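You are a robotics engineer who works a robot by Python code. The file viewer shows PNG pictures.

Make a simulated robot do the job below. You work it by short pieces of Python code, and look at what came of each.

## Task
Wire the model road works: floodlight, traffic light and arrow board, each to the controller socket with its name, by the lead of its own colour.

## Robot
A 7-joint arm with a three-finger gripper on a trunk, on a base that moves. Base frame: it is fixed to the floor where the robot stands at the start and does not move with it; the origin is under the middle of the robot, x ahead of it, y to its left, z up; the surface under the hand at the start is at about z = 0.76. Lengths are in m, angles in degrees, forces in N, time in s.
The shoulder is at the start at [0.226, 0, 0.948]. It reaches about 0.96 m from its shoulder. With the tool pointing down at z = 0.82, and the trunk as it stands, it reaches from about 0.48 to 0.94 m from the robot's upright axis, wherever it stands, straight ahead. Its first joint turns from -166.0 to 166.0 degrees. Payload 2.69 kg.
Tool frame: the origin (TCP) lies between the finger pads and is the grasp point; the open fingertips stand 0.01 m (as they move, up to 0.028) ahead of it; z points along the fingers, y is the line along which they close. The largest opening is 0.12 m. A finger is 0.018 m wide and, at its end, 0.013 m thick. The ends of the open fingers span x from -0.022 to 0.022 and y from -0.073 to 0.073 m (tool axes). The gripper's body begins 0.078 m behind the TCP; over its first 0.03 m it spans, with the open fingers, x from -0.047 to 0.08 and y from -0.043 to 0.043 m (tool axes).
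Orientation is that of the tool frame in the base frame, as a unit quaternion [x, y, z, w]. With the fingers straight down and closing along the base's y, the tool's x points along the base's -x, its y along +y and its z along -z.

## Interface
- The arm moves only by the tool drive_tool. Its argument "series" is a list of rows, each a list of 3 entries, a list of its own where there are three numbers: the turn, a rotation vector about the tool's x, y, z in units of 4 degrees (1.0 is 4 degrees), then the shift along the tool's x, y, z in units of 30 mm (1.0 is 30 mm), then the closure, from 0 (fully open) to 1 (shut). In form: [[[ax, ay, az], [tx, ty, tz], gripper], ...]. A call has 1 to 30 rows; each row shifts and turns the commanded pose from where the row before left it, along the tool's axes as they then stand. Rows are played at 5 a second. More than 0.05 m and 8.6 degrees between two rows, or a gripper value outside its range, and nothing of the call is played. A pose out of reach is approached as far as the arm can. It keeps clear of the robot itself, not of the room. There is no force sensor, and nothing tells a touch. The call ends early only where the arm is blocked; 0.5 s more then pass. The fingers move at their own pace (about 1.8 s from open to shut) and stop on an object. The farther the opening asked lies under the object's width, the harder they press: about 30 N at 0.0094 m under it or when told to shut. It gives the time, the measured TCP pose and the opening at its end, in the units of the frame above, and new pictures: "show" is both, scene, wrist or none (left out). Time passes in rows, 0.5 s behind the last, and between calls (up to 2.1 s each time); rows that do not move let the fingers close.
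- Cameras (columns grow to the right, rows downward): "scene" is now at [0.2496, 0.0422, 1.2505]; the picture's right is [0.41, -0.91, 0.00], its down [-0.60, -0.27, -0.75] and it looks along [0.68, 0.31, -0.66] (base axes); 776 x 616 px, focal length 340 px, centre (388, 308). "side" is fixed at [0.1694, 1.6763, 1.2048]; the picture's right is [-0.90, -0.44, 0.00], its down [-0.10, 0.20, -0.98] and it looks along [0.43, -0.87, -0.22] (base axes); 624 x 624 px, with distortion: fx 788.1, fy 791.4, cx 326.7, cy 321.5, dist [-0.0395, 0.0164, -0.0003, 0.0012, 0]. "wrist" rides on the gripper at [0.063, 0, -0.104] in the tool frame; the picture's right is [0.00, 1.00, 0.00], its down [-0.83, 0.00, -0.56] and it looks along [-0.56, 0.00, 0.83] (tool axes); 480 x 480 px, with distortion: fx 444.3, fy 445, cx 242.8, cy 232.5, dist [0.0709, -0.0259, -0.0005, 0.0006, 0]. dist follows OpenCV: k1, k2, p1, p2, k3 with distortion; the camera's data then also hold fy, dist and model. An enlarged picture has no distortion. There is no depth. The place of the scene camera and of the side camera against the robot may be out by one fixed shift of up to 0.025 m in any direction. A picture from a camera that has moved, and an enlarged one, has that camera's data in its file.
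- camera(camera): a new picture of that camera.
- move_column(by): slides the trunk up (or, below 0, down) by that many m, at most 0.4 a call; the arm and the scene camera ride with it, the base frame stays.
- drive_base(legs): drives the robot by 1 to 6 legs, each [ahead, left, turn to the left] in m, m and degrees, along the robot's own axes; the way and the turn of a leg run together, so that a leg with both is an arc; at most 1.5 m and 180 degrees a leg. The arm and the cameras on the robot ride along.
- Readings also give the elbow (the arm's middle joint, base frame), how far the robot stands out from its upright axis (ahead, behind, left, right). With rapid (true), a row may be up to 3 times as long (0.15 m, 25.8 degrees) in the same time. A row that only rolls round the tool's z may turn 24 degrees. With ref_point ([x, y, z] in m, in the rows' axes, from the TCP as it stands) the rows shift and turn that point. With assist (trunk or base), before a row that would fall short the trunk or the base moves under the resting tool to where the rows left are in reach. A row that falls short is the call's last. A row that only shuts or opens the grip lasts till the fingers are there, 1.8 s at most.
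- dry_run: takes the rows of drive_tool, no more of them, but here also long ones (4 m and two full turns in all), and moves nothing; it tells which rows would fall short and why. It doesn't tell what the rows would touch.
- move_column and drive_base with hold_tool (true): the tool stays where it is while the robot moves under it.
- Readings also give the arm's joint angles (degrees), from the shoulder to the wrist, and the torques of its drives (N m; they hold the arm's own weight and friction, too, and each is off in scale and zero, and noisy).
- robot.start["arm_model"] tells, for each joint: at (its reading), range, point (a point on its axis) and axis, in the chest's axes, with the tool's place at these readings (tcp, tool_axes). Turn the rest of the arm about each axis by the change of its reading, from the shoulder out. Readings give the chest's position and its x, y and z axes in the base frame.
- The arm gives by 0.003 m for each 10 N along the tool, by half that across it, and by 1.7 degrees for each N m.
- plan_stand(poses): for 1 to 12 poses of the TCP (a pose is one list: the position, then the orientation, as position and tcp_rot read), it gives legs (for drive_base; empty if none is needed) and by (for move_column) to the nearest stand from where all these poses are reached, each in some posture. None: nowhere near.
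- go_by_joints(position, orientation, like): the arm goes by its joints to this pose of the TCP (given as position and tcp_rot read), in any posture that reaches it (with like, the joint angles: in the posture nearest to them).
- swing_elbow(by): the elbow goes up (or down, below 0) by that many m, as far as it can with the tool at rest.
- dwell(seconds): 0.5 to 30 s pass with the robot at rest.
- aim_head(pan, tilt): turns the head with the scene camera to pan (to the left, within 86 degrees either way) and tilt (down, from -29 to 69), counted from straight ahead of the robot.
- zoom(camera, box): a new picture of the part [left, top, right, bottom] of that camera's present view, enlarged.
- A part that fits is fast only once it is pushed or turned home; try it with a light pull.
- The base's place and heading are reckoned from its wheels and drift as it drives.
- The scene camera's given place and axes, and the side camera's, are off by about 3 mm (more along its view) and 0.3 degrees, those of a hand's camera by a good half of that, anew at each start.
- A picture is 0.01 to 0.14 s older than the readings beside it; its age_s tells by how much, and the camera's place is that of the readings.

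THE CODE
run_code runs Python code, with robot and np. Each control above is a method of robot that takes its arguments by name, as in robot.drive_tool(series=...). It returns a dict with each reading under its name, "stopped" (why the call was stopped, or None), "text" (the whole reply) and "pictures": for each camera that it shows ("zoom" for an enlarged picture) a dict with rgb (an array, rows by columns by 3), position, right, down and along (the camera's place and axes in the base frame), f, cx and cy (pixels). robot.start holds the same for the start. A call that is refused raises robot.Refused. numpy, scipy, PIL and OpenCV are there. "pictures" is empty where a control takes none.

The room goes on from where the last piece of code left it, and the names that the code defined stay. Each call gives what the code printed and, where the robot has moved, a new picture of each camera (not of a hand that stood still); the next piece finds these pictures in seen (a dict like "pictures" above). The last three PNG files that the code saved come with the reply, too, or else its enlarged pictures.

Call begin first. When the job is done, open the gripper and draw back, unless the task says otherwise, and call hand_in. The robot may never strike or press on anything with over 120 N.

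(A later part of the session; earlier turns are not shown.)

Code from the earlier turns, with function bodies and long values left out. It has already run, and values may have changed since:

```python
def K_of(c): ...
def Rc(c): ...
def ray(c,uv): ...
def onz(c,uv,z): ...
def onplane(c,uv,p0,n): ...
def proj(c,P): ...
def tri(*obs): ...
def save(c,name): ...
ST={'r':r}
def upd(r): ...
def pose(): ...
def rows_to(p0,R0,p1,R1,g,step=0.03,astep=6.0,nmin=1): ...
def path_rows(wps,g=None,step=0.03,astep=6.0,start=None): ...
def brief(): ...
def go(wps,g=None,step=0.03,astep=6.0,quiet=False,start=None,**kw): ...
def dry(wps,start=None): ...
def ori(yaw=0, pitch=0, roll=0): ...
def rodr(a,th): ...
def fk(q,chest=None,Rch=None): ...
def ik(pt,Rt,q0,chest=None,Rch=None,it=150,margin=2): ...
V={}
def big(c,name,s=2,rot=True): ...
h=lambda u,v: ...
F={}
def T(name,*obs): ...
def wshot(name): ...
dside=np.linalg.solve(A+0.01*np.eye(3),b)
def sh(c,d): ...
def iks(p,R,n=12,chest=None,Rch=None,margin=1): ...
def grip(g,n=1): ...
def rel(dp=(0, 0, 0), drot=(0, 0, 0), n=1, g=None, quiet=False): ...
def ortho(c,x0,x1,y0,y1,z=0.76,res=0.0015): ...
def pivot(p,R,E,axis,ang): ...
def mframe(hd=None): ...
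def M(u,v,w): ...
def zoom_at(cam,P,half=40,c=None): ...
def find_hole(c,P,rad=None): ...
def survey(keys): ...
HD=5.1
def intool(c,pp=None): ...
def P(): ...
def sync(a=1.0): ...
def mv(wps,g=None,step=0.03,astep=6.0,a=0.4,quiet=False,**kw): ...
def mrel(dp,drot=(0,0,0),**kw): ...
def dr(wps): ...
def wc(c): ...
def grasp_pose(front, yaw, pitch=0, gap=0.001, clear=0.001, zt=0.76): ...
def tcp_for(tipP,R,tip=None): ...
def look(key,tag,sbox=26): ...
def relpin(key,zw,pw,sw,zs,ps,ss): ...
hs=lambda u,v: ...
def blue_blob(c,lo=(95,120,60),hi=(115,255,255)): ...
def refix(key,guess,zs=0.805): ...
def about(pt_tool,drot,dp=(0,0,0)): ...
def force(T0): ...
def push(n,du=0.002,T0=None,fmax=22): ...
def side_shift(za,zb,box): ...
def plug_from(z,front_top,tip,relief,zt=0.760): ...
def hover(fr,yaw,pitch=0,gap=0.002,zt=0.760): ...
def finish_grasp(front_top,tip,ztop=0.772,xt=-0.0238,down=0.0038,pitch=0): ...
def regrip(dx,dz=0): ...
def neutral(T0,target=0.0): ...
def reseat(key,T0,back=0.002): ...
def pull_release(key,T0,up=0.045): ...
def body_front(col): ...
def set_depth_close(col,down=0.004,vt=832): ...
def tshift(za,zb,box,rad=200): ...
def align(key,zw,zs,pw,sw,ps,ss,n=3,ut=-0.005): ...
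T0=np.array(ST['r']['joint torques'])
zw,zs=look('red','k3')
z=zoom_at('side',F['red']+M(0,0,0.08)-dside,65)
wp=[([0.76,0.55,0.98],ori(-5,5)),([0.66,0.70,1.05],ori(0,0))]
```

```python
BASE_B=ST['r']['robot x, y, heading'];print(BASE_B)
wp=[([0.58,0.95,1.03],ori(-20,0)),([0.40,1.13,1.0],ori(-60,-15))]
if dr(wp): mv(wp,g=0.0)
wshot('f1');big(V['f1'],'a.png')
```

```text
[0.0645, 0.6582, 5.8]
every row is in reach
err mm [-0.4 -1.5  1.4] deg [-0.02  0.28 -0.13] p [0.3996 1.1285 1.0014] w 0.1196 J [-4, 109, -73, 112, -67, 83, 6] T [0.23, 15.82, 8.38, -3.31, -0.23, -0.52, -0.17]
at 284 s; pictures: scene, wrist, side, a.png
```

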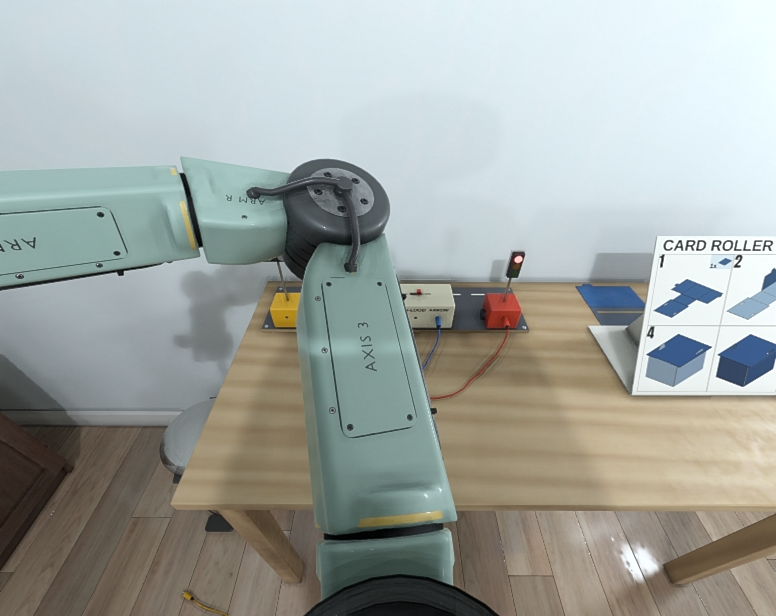

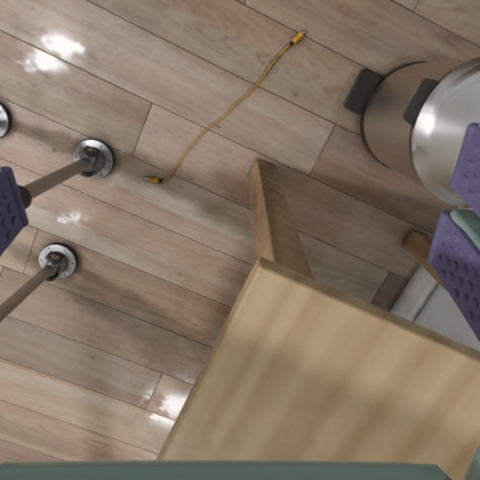

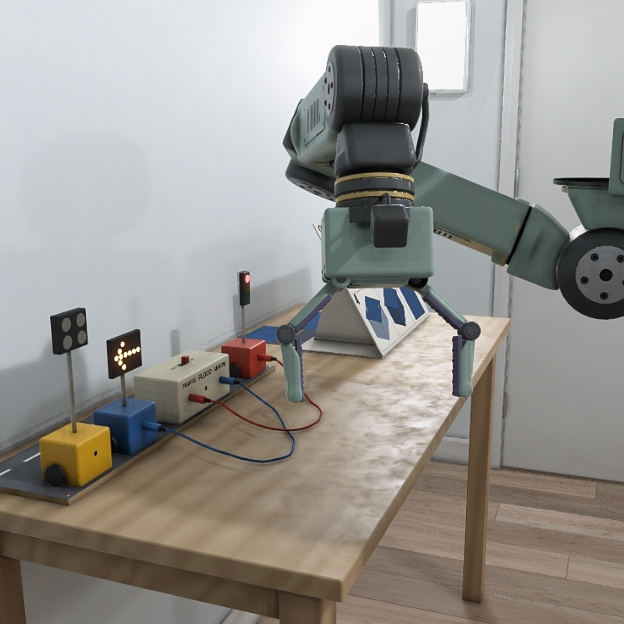

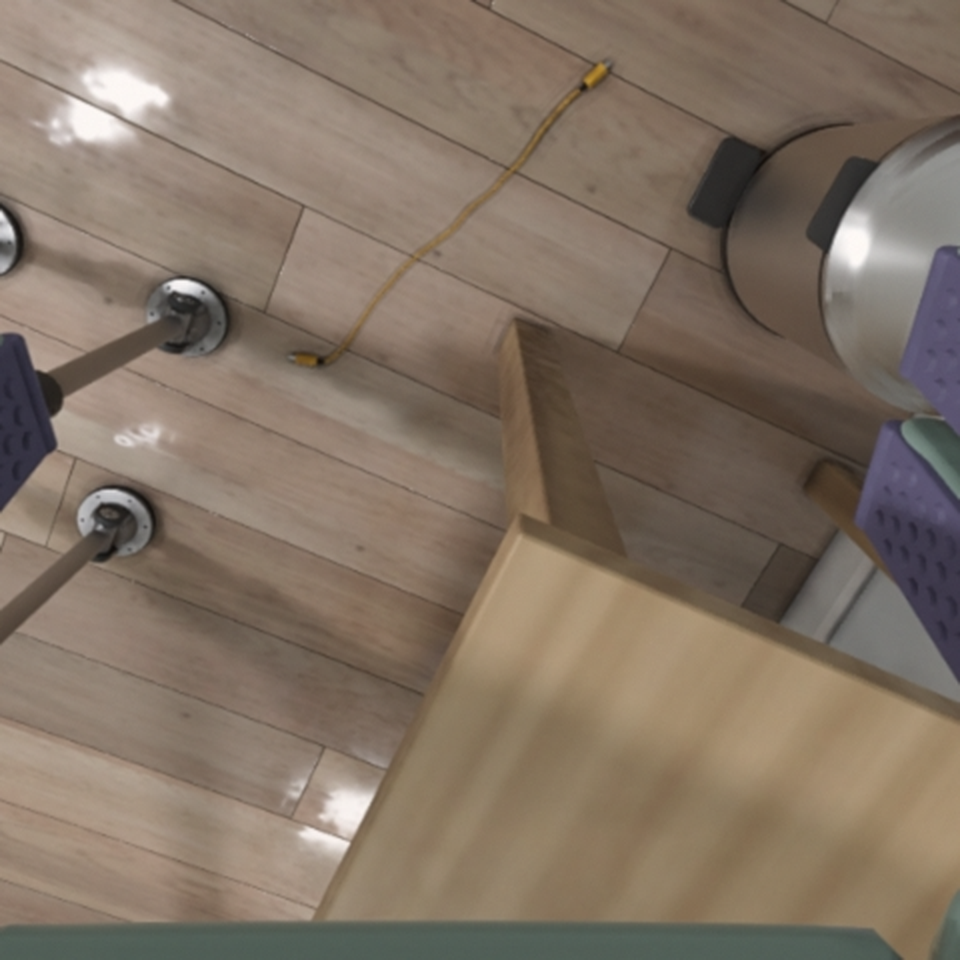

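```python
f1=wc(V['f1'])
for nm,uv in [('A tip',(613,60)),('A rear',(582,89)),('B tip',(286,357)),('B rear',(326,362)),('foot1',(187,317)),('foot2',(116,523)),('leg',(517,320)),('pedal',(690,210))]: print(nm,onz(f1,h(*uv),0.005))
wp=[([0.36,1.15,1.02],ori(-120,10)),([0.25,1.15,1.05],ori(-165,30))]
if dr(wp): mv(wp)
wshot('f2');big(V['f2'],'a.png')
r=upd(robot.aim_head(pan=-85,tilt=25));save(r['pictures']['scene'],'b.png');cR=r['pictures']['scene']
r=upd(robot.aim_head(pan=0,tilt=42))
```

```text
A tip [0.4553 1.322  0.005 ]
A rear [0.4408 1.2796 0.005 ]
B tip [0.2822 0.8293 0.005 ]
B rear [0.3286 0.8491 0.005 ]
foot1 [0.1549 0.8128 0.005 ]
foot2 [0.1861 0.5116 0.005 ]
leg [0.5112 1.017  0.005 ]
pedal [0.6232 1.2325 0.005 ]
every row is in reach
err mm [-0.1  0.8  2.4] deg [ 0.11 -0.18 -0.03] p [0.2499 1.1508 1.0524] w 0.1196 J [-26, 109, -76, 92, -43, 90, 117] T [0.61, 17.59, 8.2, -2.81, 0.71, -0.27, -0.15]
at 292 s; pictures: scene, wrist, side, a.png, b.png
```

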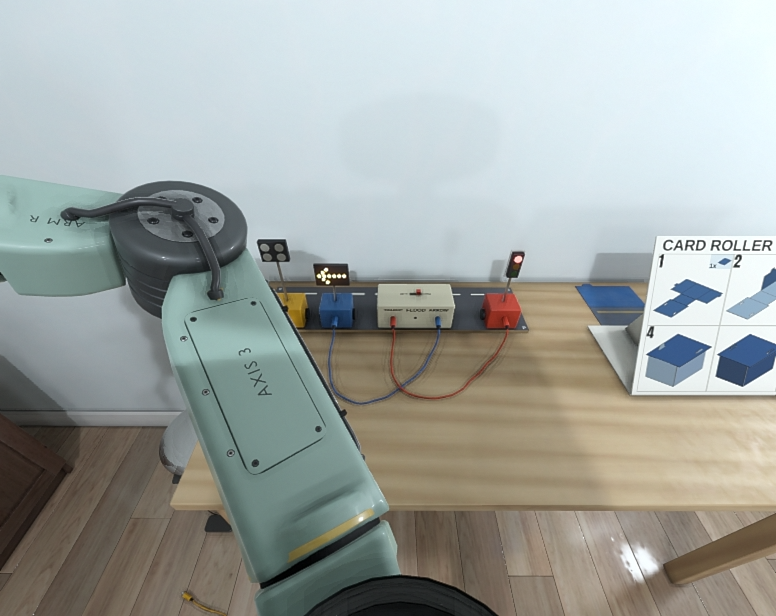

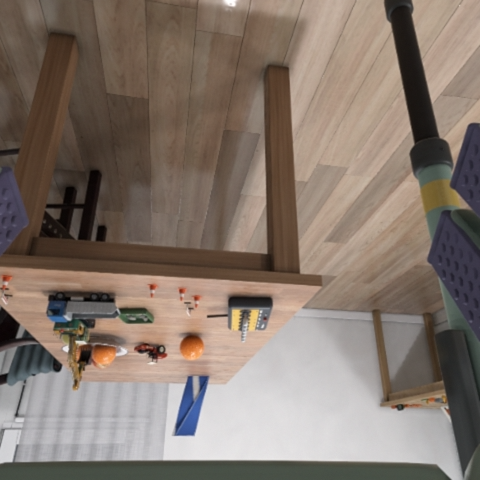

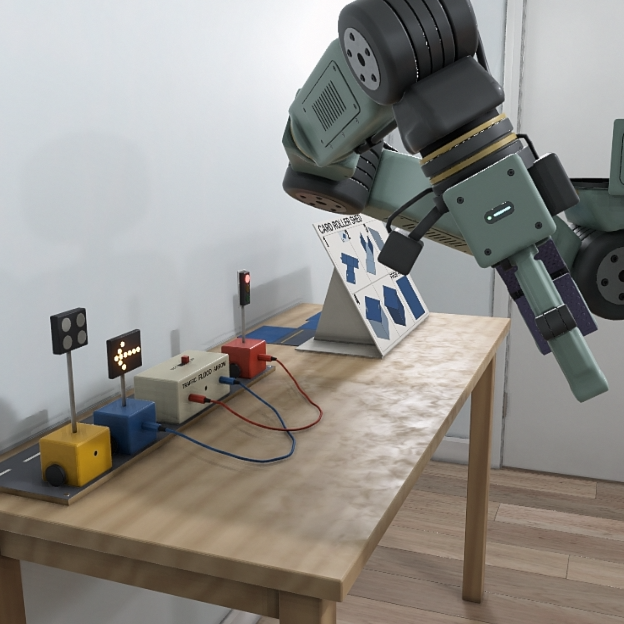

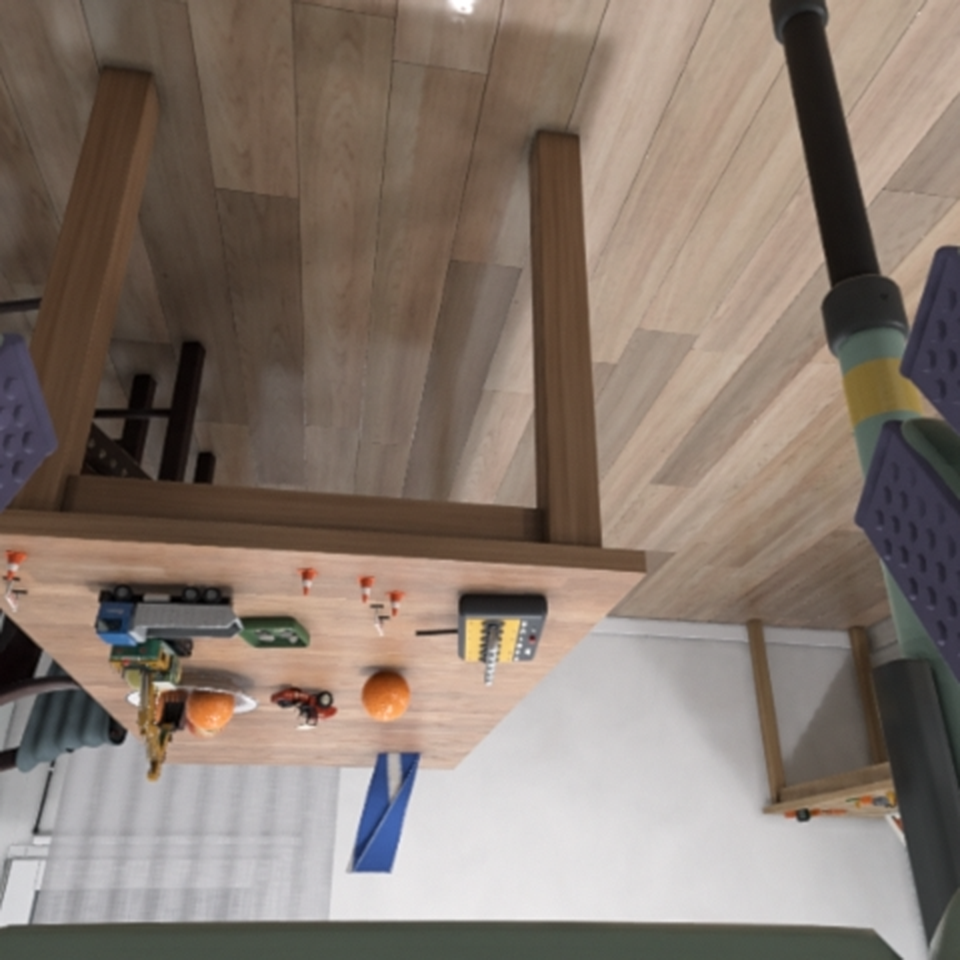

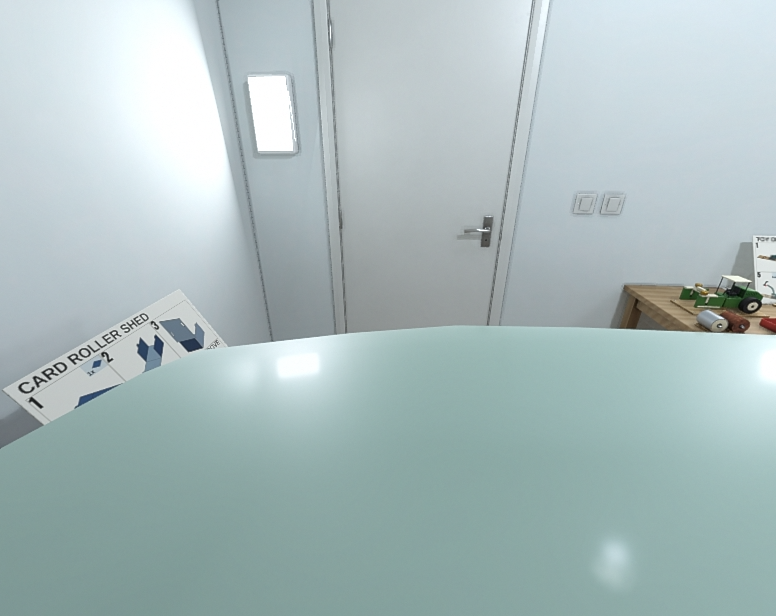

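```python
f2=wc(V['f2'])
for nm,uv in [('leg R',(560,133)),('leg L',(127,70))]: print(nm,onz(f2,h(*uv),0.0))
for zt_ in (0.72,0.75): print('corner',onz(f2,h(645,570),zt_),onz(f2,h(0,535),zt_))
for nm,p,yw in [('A',[0.448,1.296,0.03],71),('B',[0.306,0.84,0.03],-157)]:
    r=robot.plan_stand(poses=[list(p)+ori(yw,0).as_quat().tolist(),[p[0],p[1],0.12]+ori(yw,0).as_quat().tolist()]);print(nm,r['text'])
```

```text
leg R [-0.628   0.7921  0.    ]
leg L [-0.6899  1.4446  0.    ]
corner [-0.6464  0.6947  0.72  ] [-0.7323  1.4667  0.72  ]
corner [-0.5696  0.7317  0.75  ] [-0.6489  1.4444  0.75  ]
A legs: [[-0.075, 0.3, 0.0]]
by: -0.4
B legs: [[-0.075, -0.075, 0.0]]
by: -0.3
at 292 s; pictures: scene, wrist, side
```

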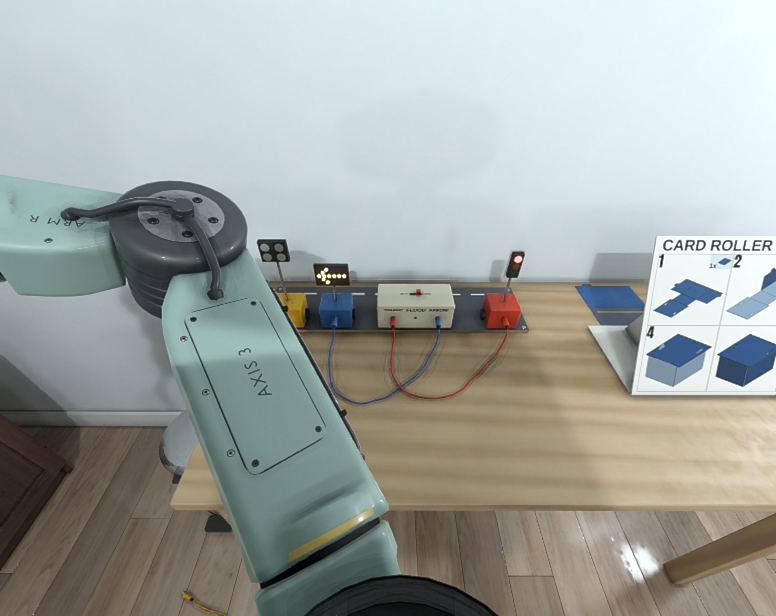

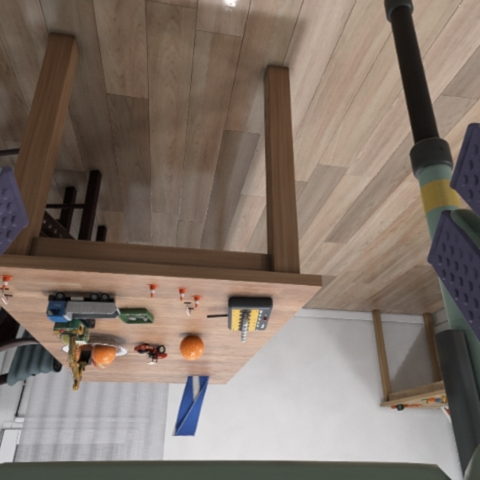

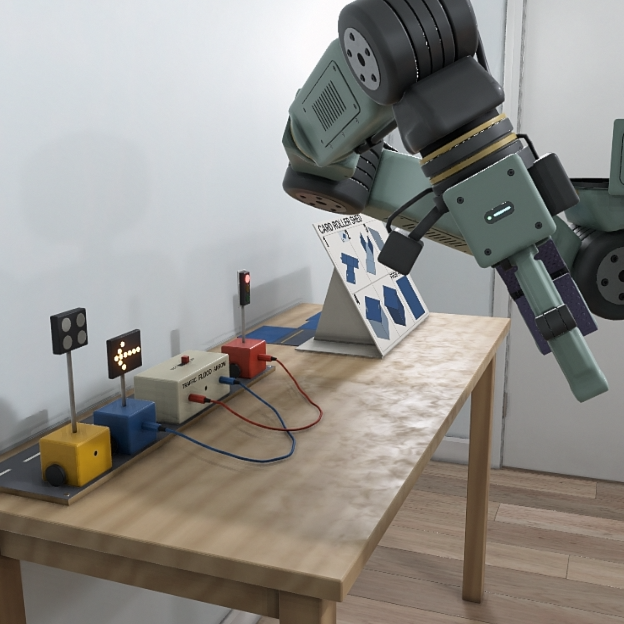

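```python
r=upd(robot.drive_base(legs=[[-0.22,0.04,0]])); brief(); sync()
pB=np.array([0.303,0.838,0.006])
wp=[([0.22,1.02,0.98],ori(-157,10)),([0.305,0.84,0.88],ori(-157,0))]
if dr(wp): mv(wp,g=0.7)
brief()
```

```text
t 294.1 p [0.031, 1.1661, 1.0511] q [0.958, 0.126, -0.255, 0.033] w 0.1196 
 J [-26.3, 109.2, -75.9, 91.8, -42.7, 89.8, 116.5] elb [0.3323, 0.9028, 1.1645] 
 T [-0.08, 18.0, 8.38, -2.29, 0.61, -0.34, -0.13] base [-0.1562, 0.6731, 5.5] chest [-0.0335, 0.6858, 1.0387]
every row is in reach
err mm [-3.1 -0.5  3.3] deg [-0.02  0.11 -0.16] p [0.3019 0.8395 0.8833] w 0.0356 J [46, 93, -73, 144, -74, 98, 82] T [-0.25, 13.4, 5.68, -2.1, -0.15, 0.09, -0.14]
t 298.0 p [0.3019, 0.8395, 0.8833] q [0.98, 0.198, -0.001, 0.0] w 0.0356 
 J [46.3, 92.8, -72.9, 143.9, -74.3, 97.6, 81.8] elb [0.3612, 0.4854, 1.0657] 
 T [-0.25, 13.4, 5.68, -2.1, -0.15, 0.09, -0.14] base [-0.1567, 0.6731, 5.5] chest [-0.0336, 0.6855, 1.0344]
at 298 s; pictures: scene, wrist, side
```

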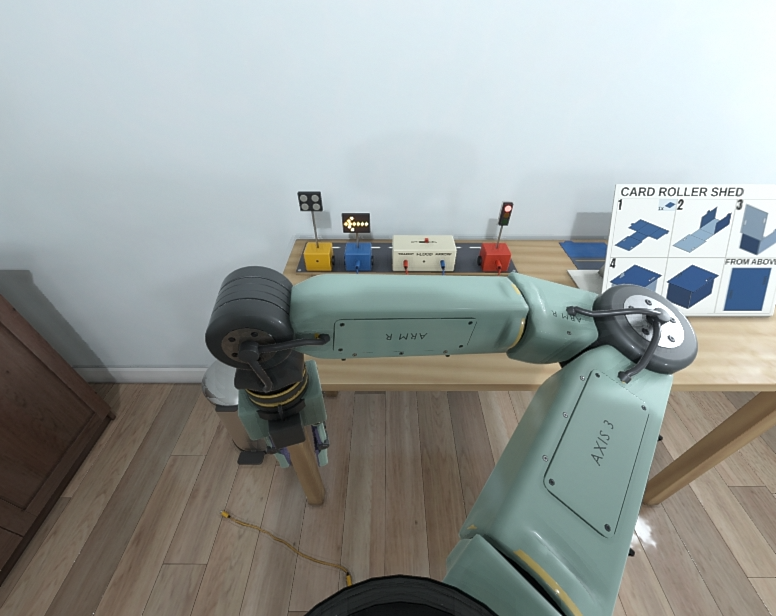

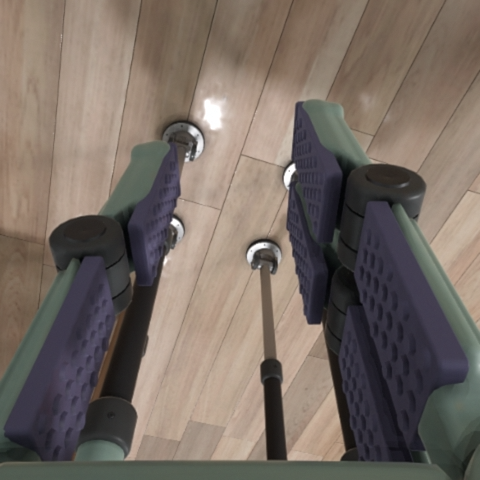

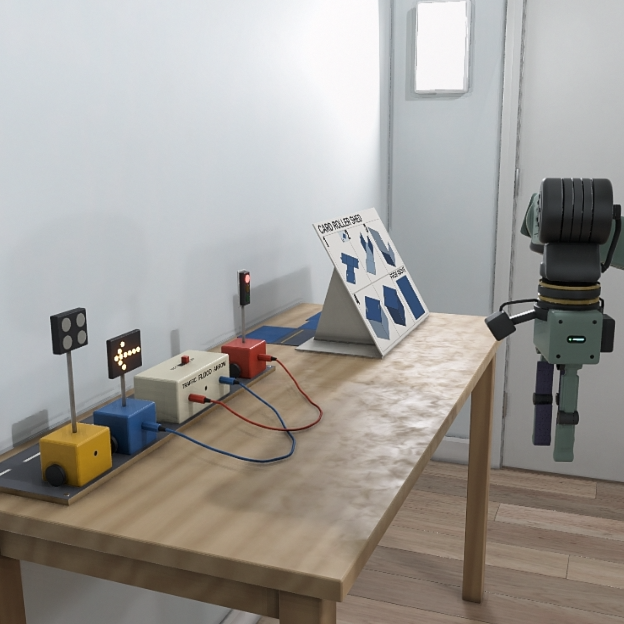

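```python
upd(robot.move_column(by=-0.3)); brief()
upd(robot.move_column(by=-0.25)); brief(); sync()
wp=[(pB+[0,0,0.09],ori(-157,0))]
dr(wp+[(pB+[0,0,0.022],ori(-157,4))])
```

```text
t 302.5 p [0.3026, 0.8406, 0.5825] q [0.98, 0.199, -0.001, 0.001] w 0.0356 
 J [46.2, 92.6, -73.7, 144.0, -75.1, 97.4, 81.9] elb [0.3614, 0.4881, 0.7621] 
 T [0.5, 12.6, 5.87, -1.53, -0.12, 0.01, -0.13] base [-0.1567, 0.6731, 5.5] chest [-0.0334, 0.6856, 0.7364]
t 305.7 p [0.3017, 0.8409, 0.3796] q [0.98, 0.199, -0.001, 0.001] w 0.0356 
 J [46.2, 92.8, -73.9, 144.0, -75.1, 97.2, 81.9] elb [0.3599, 0.4885, 0.5619] 
 T [0.61, 12.37, 6.08, -1.5, -0.14, -0.04, -0.17] base [-0.1567, 0.6731, 5.5] chest [-0.0342, 0.685, 0.5327]
every row is in reach
at 306 s; pictures: scene, wrist, side
```

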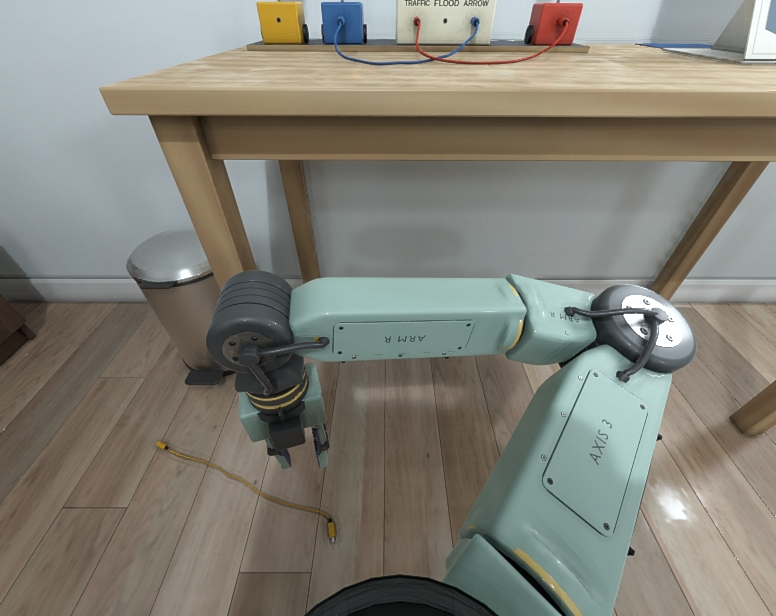

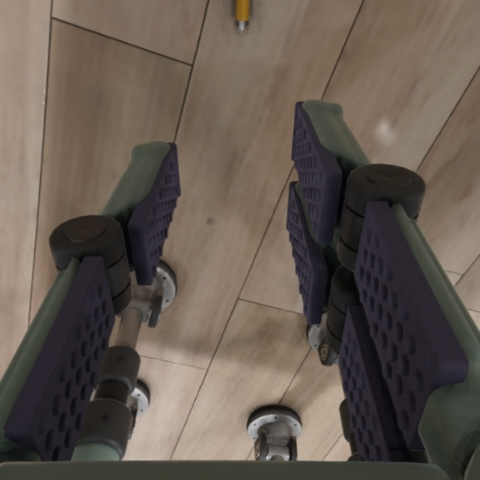

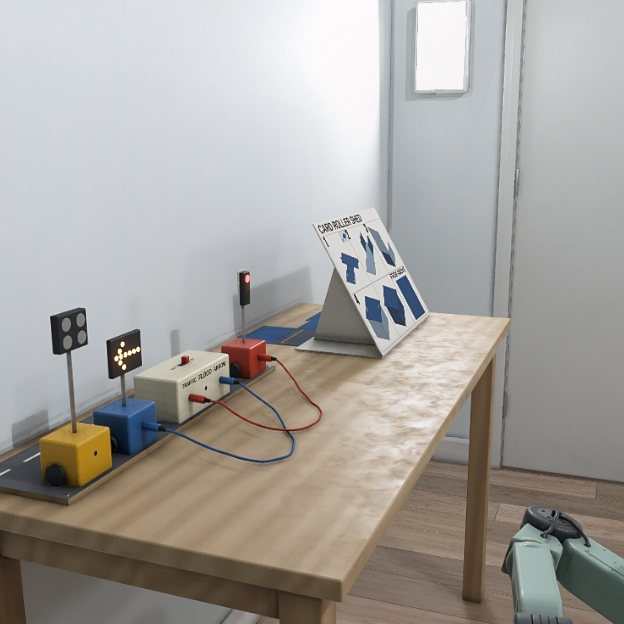

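```python
print(onz(wc(seen['wrist']),(242,10),0.006))
mv(wp,step=0.02)
wshot('p1');z=wc(zoom_at('wrist',pB,80,V['p1']));V['p1z']=z
big(z,'a.png');brief()
```

```text
[0.3019 0.8374 0.006 ]
err mm [0.9 0.  1.4] deg [-0.14  0.09 -0.04] p [0.3039 0.838  0.0974] w 0.0356 J [46, 76, -123, 134, -124, 78, 79] T [0.03, 12.89, 5.7, 4.76, 0.02, 0.15, -0.15]
t 309.8 p [0.3039, 0.838, 0.0974] q [0.98, 0.199, -0.001, 0.001] w 0.0356 
 J [46.5, 76.2, -123.4, 134.5, -123.9, 77.7, 78.8] elb [0.3452, 0.4943, 0.4284] 
 T [0.03, 12.89, 5.7, 4.76, 0.02, 0.15, -0.15] base [-0.1567, 0.6731, 5.5] chest [-0.0342, 0.6849, 0.5331]
at 310 s; pictures: scene, wrist, side, a.png
```

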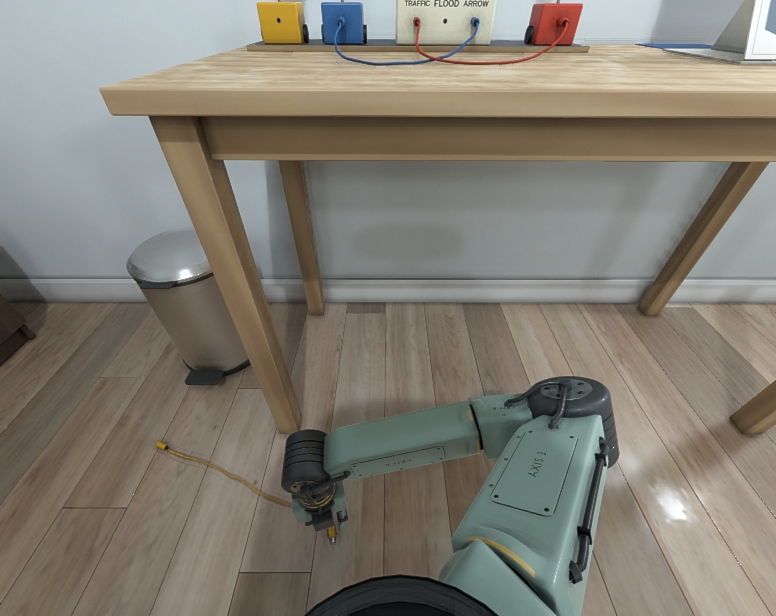

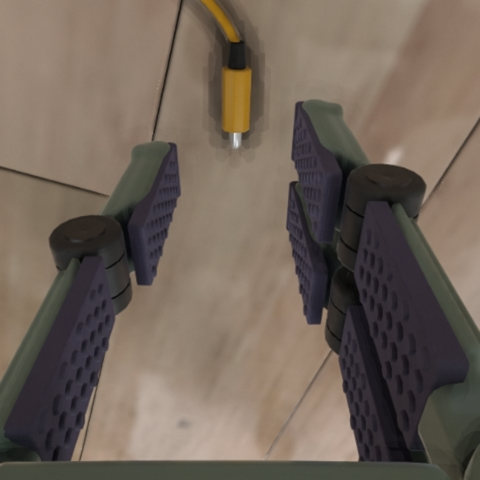

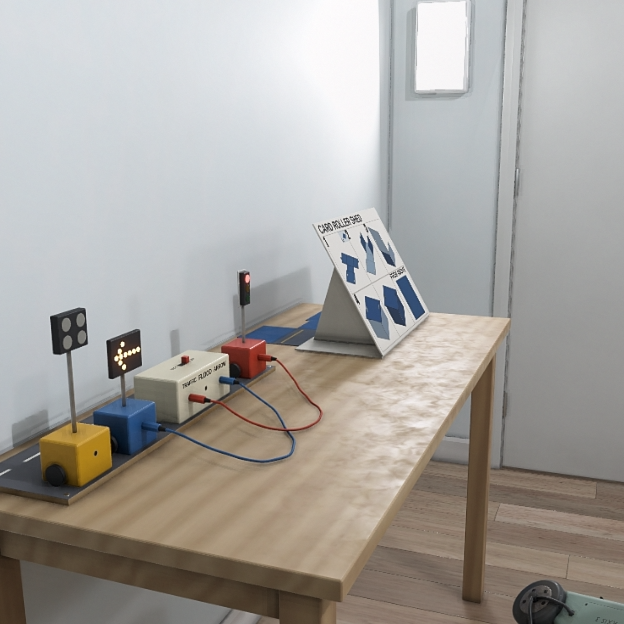

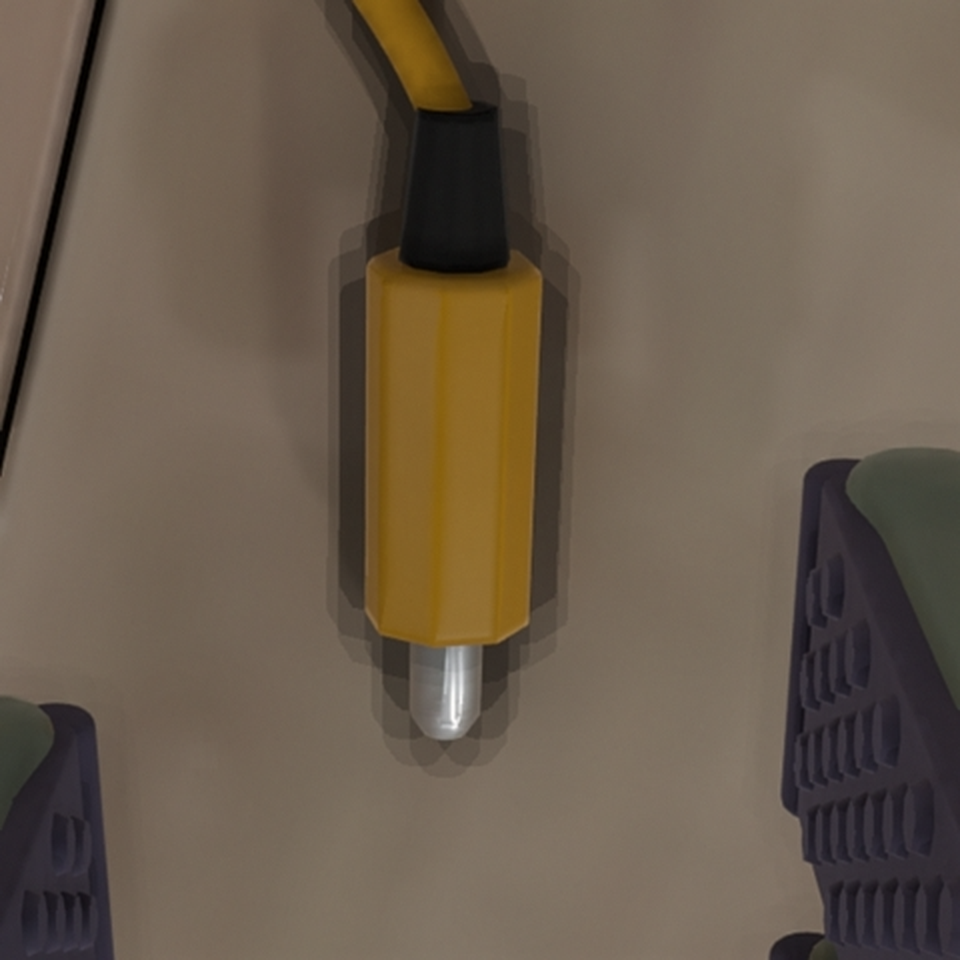

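```python
fr,yaw=plug_from(V['p1z'],(448,646),(445,740),(457,106),zt=0.0)
pg,Rg_=hover(fr,yaw,pitch=4,zt=0.0)
print(body_front('yellow'))
Tb=np.array(ST['r']['joint torques'])
set_depth_close('yellow',0.0038,vt=803)
print(np.array(ST['r']['joint torques'])-Tb)
```

```text
front [0.2928 0.8342 0.006 ] yaw -158.492620817108 len 0.04649983607913227 pin 0.010056485660712638
err mm [ 1.3 -0.3  0.6] deg [ 0.28  0.02 -0.18] p [0.3182 0.8434 0.0531] w 0.0265 J [42, 76, -126, 126, -120, 72, 77] T [0.47, 13.71, 6.17, 4.05, 0.07, -0.05, -0.17]
err mm [-0.  2.  0.] deg [ 0.3  -0.09 -0.18] p [0.3169 0.8457 0.0345] w 0.0265 J [40, 76, -128, 124, -121, 68, 78] T [0.02, 13.44, 5.99, 4.06, -0.05, -0.03, -0.22]
(np.float64(504.921568627451), np.int64(751))
err mm [0.4 0.4 1.3] deg [ 0.16  0.06 -0.11] p [0.3173 0.8449 0.032 ] w 0.0265 J [40, 76, -129, 123, -121, 68, 78] T [0.33, 13.56, 5.67, 4.25, -0.04, -0.02, -0.17]
front px 496 781 dx 1.5 dy 0.6
front px 487 809 dx -0.4 dy 0.1
width 0.0124 (np.float64(469.0652973635806), np.int64(807)) [0.3192 0.8452 0.0305]
[-0.03  0.41 -0.1   0.27  0.12  0.09  0.08]
at 314 s; pictures: scene, wrist, side, a.png
```

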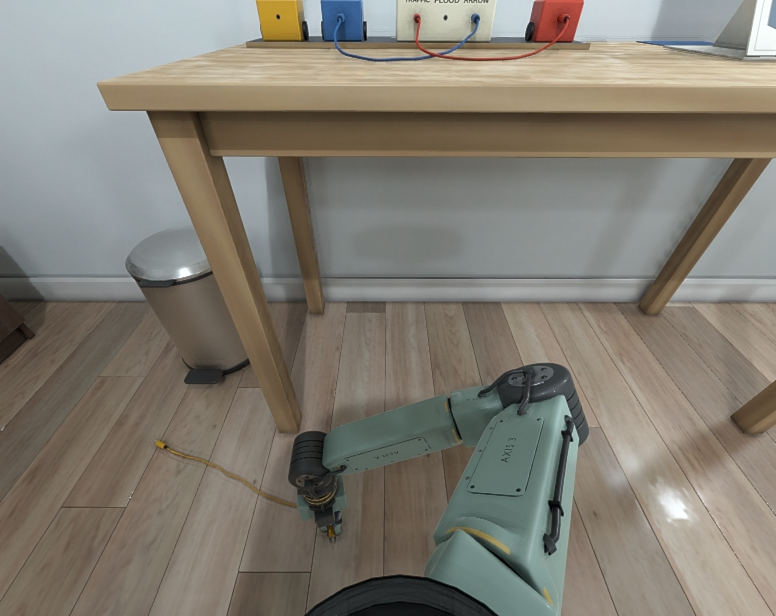

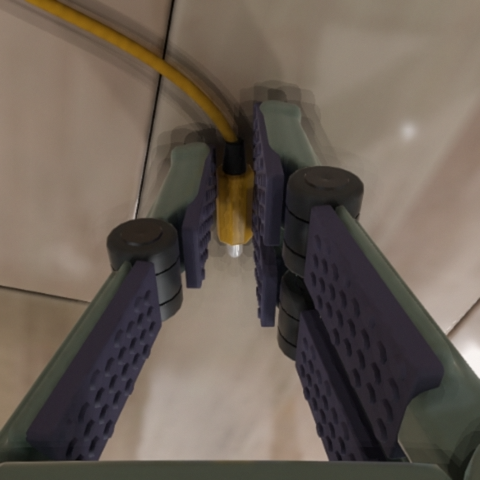

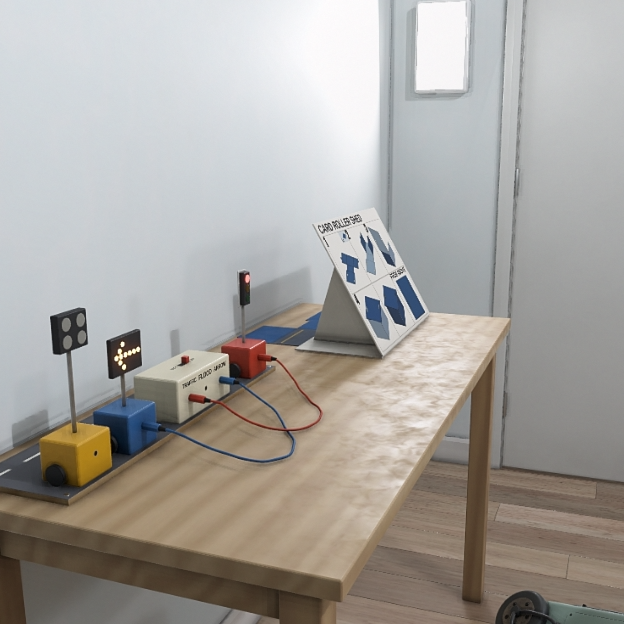

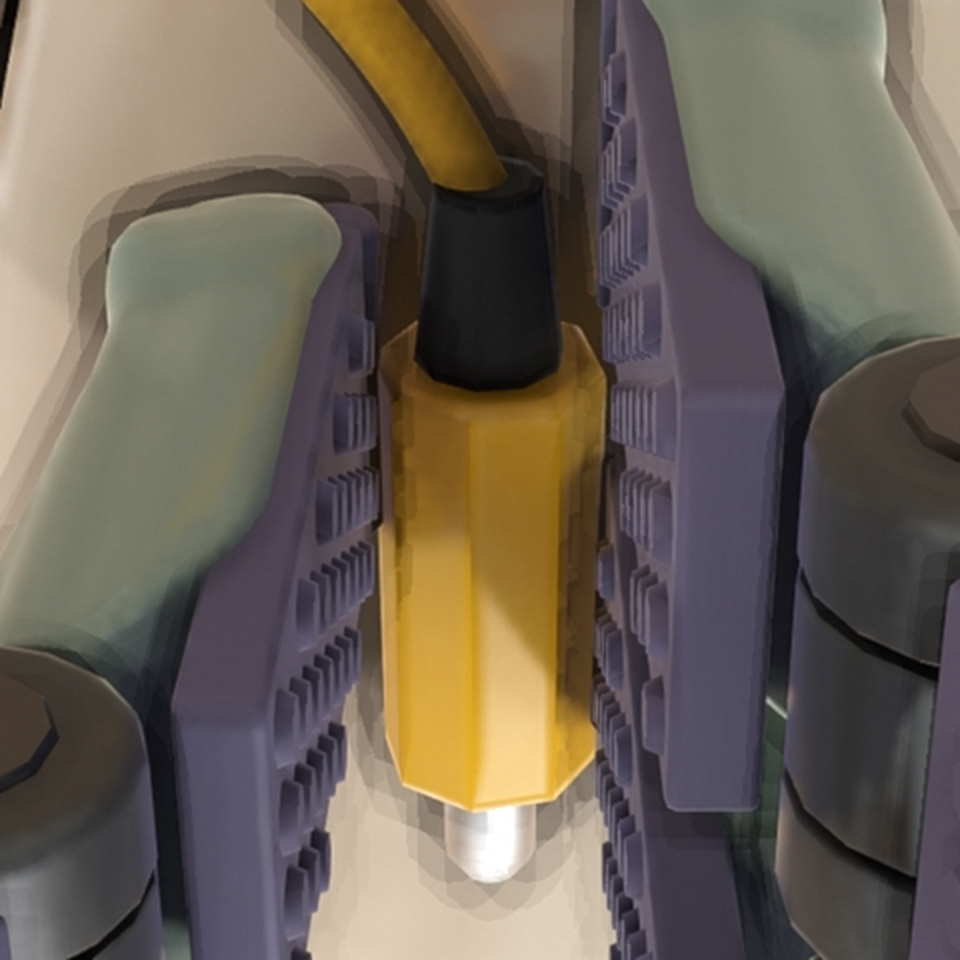

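```python
wp=[([0.315,0.843,0.12],ori(-158,4)),([0.31,0.85,0.37],ori(-158,0))]
if dr(wp): mv(wp,step=0.015)
brief()
upd(robot.move_column(by=0.25)); brief()
upd(robot.move_column(by=0.25)); brief(); sync()
```

```text
every row is in reach
err mm [-1.7  0.   2. ] deg [ 0.2  -0.43  0.01] p [0.3083 0.85   0.372 ] w 0.0124 J [47, 101, -78, 143, -74, 88, 80] T [-0.64, 12.18, 5.87, -2.78, -0.02, -0.06, -0.23]
t 319.2 p [0.3083, 0.85, 0.372] q [0.982, 0.191, 0.004, -0.001] w 0.0124 
 J [46.8, 101.4, -77.6, 142.7, -73.7, 88.2, 80.5] elb [0.353, 0.4888, 0.6076] 
 T [-0.64, 12.18, 5.87, -2.78, -0.02, -0.06, -0.23] base [-0.1567, 0.6731, 5.5] chest [-0.0342, 0.6861, 0.5291]
t 323.1 p [0.3092, 0.8502, 0.6203] q [0.982, 0.191, 0.004, -0.001] w 0.0124 
 J [46.7, 101.1, -77.5, 142.6, -73.8, 88.6, 80.6] elb [0.3538, 0.4891, 0.8512] 
 T [0.13, 13.25, 6.34, -2.9, 0.01, 0.15, -0.17] base [-0.1567, 0.6731, 5.5] chest [-0.0339, 0.6862, 0.7771]
t 326.8 p [0.309, 0.849, 0.8703] q [0.982, 0.191, 0.004, -0.001] w 0.0124 
 J [46.6, 100.9, -78.1, 142.8, -74.3, 88.4, 80.7] elb [0.3535, 0.4926, 1.1036] 
 T [0.55, 13.22, 6.72, -2.66, -0.03, 0.16, -0.18] base [-0.1567, 0.6731, 5.5] chest [-0.0336, 0.6848, 1.0304]
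at 327 s; pictures: scene, wrist, side
```

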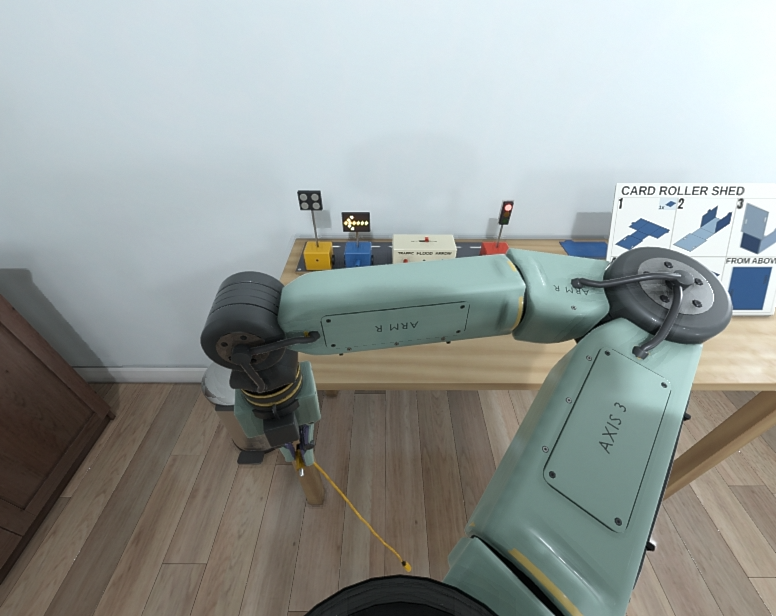

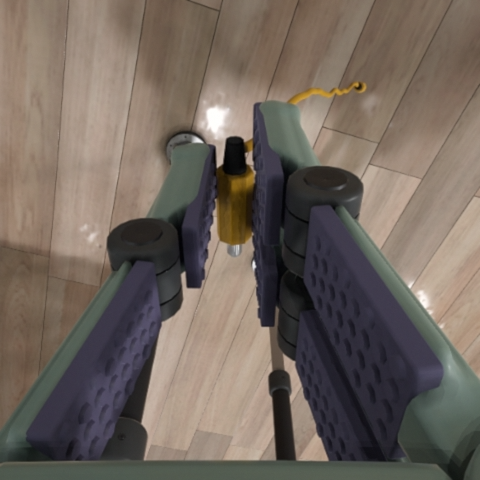

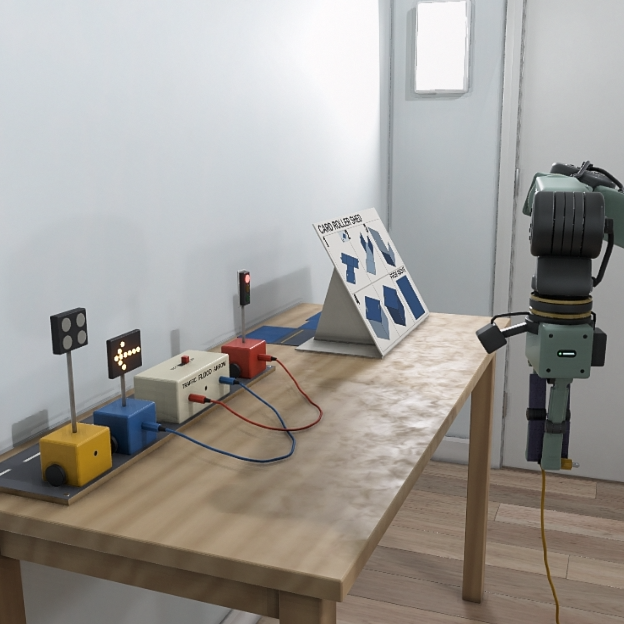

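```python
wp=[([0.33,0.95,0.95],ori(-80,0)),([0.38,1.0,1.05],ori(10,5)),([0.40,1.03,1.2],ori(25,35)),([0.42,1.03,1.33],ori(30,58))]
if dr(wp): mv(wp,step=0.015,astep=5)
upd(robot.dwell(seconds=3));brief()
```

```text
every row is in reach
err mm [1.  3.4 1.2] deg [-0.58  0.31 -0.19] p [0.421  1.0334 1.3312] w 0.0124 J [20, 124, -44, 99, -100, 101, -119] T [0.57, 12.42, 5.99, -4.4, -1.37, -0.84, -0.14]
t 345.5 p [0.4213, 1.0334, 1.3307] q [-0.226, 0.847, 0.122, 0.466] w 0.0124 
 J [19.5, 124.4, -44.2, 98.7, -100.3, 100.9, -119.0] elb [0.3458, 0.6529, 1.2537] 
 T [0.11, 12.8, 5.76, -4.5, -1.26, -0.77, -0.15] base [-0.1567, 0.6731, 5.5] chest [-0.0344, 0.686, 1.0292]
at 345 s; pictures: scene, wrist, side
```

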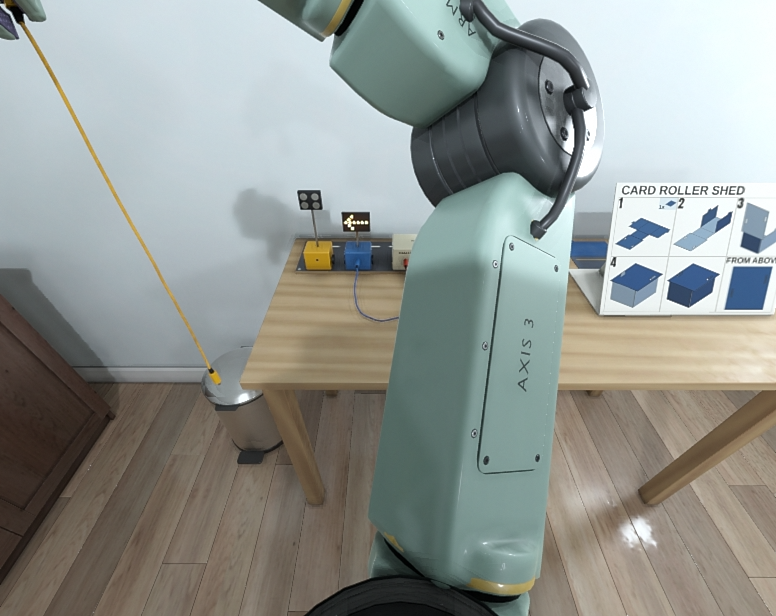

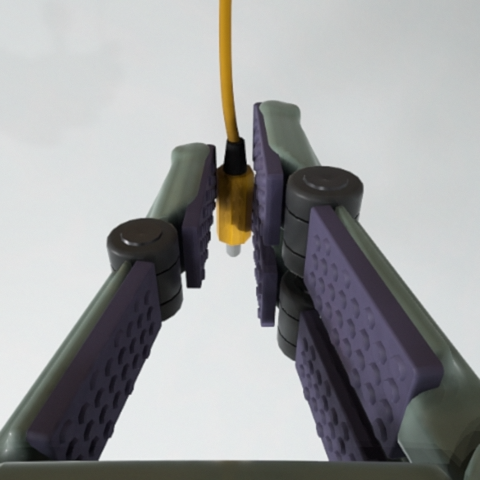

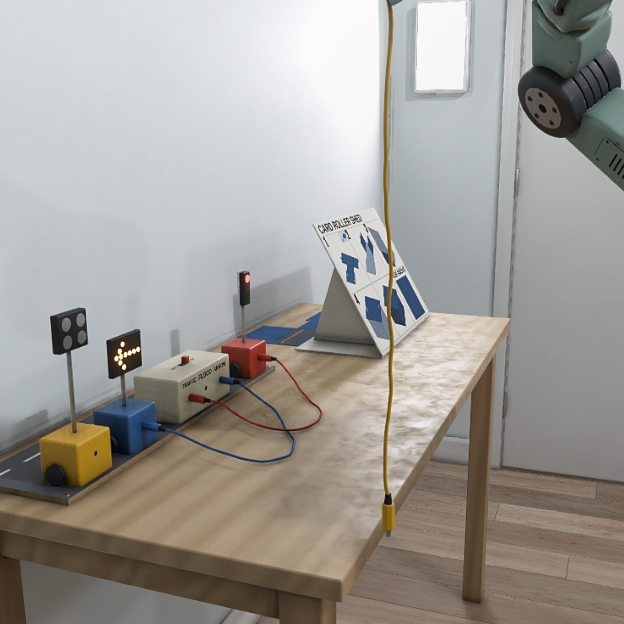

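```python
r=upd(robot.drive_base(legs=[[0.225,0.0,0]])); brief(); sync()
wp=[([0.66,0.85,1.32],ori(25,58)),([0.66,0.57,1.31],ori(15,58))]
if dr(wp): mv(wp,step=0.012,astep=4)
upd(robot.dwell(seconds=3));brief()
```

```text
t 347.5 p [0.649, 1.0568, 1.3296] q [-0.227, 0.847, 0.122, 0.465] w 0.0124 
 J [19.5, 124.4, -44.2, 98.8, -100.3, 100.9, -119.0] elb [0.5706, 0.6733, 1.253] 
 T [0.26, 12.7, 5.74, -4.58, -1.24, -0.82, -0.17] base [0.0666, 0.6958, 5.8] chest [0.1932, 0.7094, 1.0292]
every row is in reach
err mm [-0.8  1.  -0.7] deg [ 0.13 -0.02  0.18] p [0.6592 0.571  1.3093] w 0.0124 J [84, 98, -19, 107, -80, 100, -156] T [0.75, 16.98, 3.74, -2.45, -0.73, -1.45, -0.09]
t 361.6 p [0.6592, 0.5713, 1.3094] q [-0.115, 0.867, 0.065, 0.481] w 0.0124 
 J [83.7, 98.0, -19.2, 107.4, -79.6, 99.4, -155.7] elb [0.3782, 0.3783, 1.1121] 
 T [0.21, 16.48, 3.69, -2.69, -0.63, -1.44, -0.12] base [0.0715, 0.6934, 5.6] chest [0.1939, 0.709, 1.0312]
at 362 s; pictures: scene, wrist, side
```

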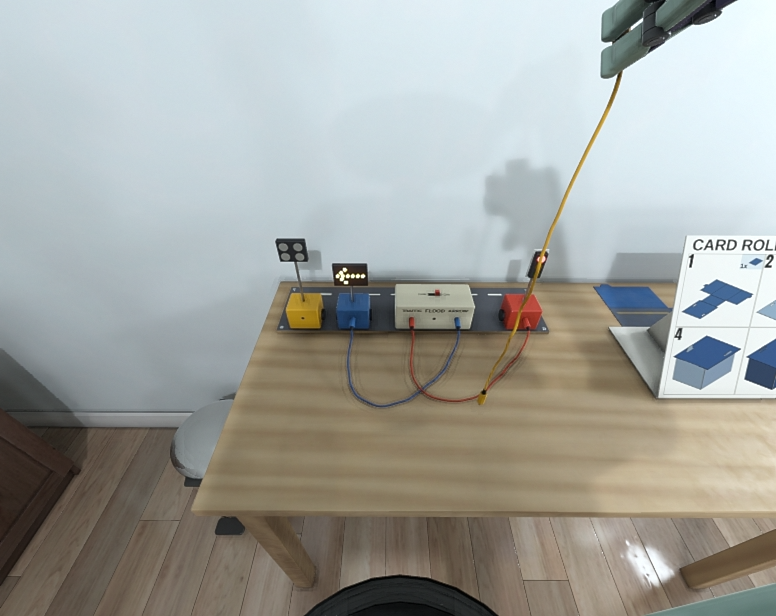

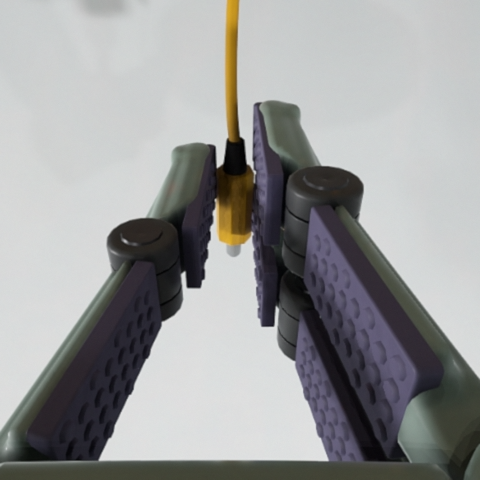

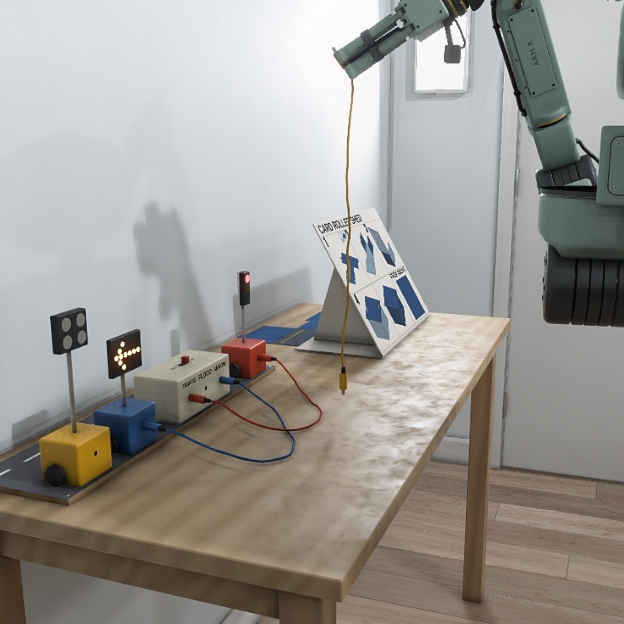

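```python
Y0=F['blue']+M(0,0.11,0)
Rin=ori(HD,6.0)
TIP=np.array([-0.033,0.0,0.0255])
wp=[([0.655,0.55,1.285],ori(15,58)),([0.66,0.63,1.24],ori(20,54)),([0.675,0.73,1.19],ori(25,48)),([0.70,0.83,1.11],ori(30,35)),([0.73,0.91,1.00],ori(30,20)),([0.76,0.955,0.90],ori(25,10))]
wp.append((tcp_for(Y0+M(-0.04,0,0.0),Rin),Rin))
if dr(wp): mv(wp,step=0.018,astep=4)
refix('yellow',Y0)
```

```text
every row is in reach
err mm [-0.8 -0.5 -0. ] deg [0.06 0.27 0.18] p [0.7777 0.961  0.8269] w 0.0124 J [28, 95, -90, 99, -91, 87, -108] T [0.65, 19.37, 9.09, -0.47, -0.28, -0.13, -0.2]
yellow (np.float64(177.89563462949377), np.float64(222.60216434336024)) [0.852  0.9635 0.805 ] shift [-1.6461 -4.6584  0.    ]
at 374 s; pictures: scene, wrist, side, 540_zoom.png
```

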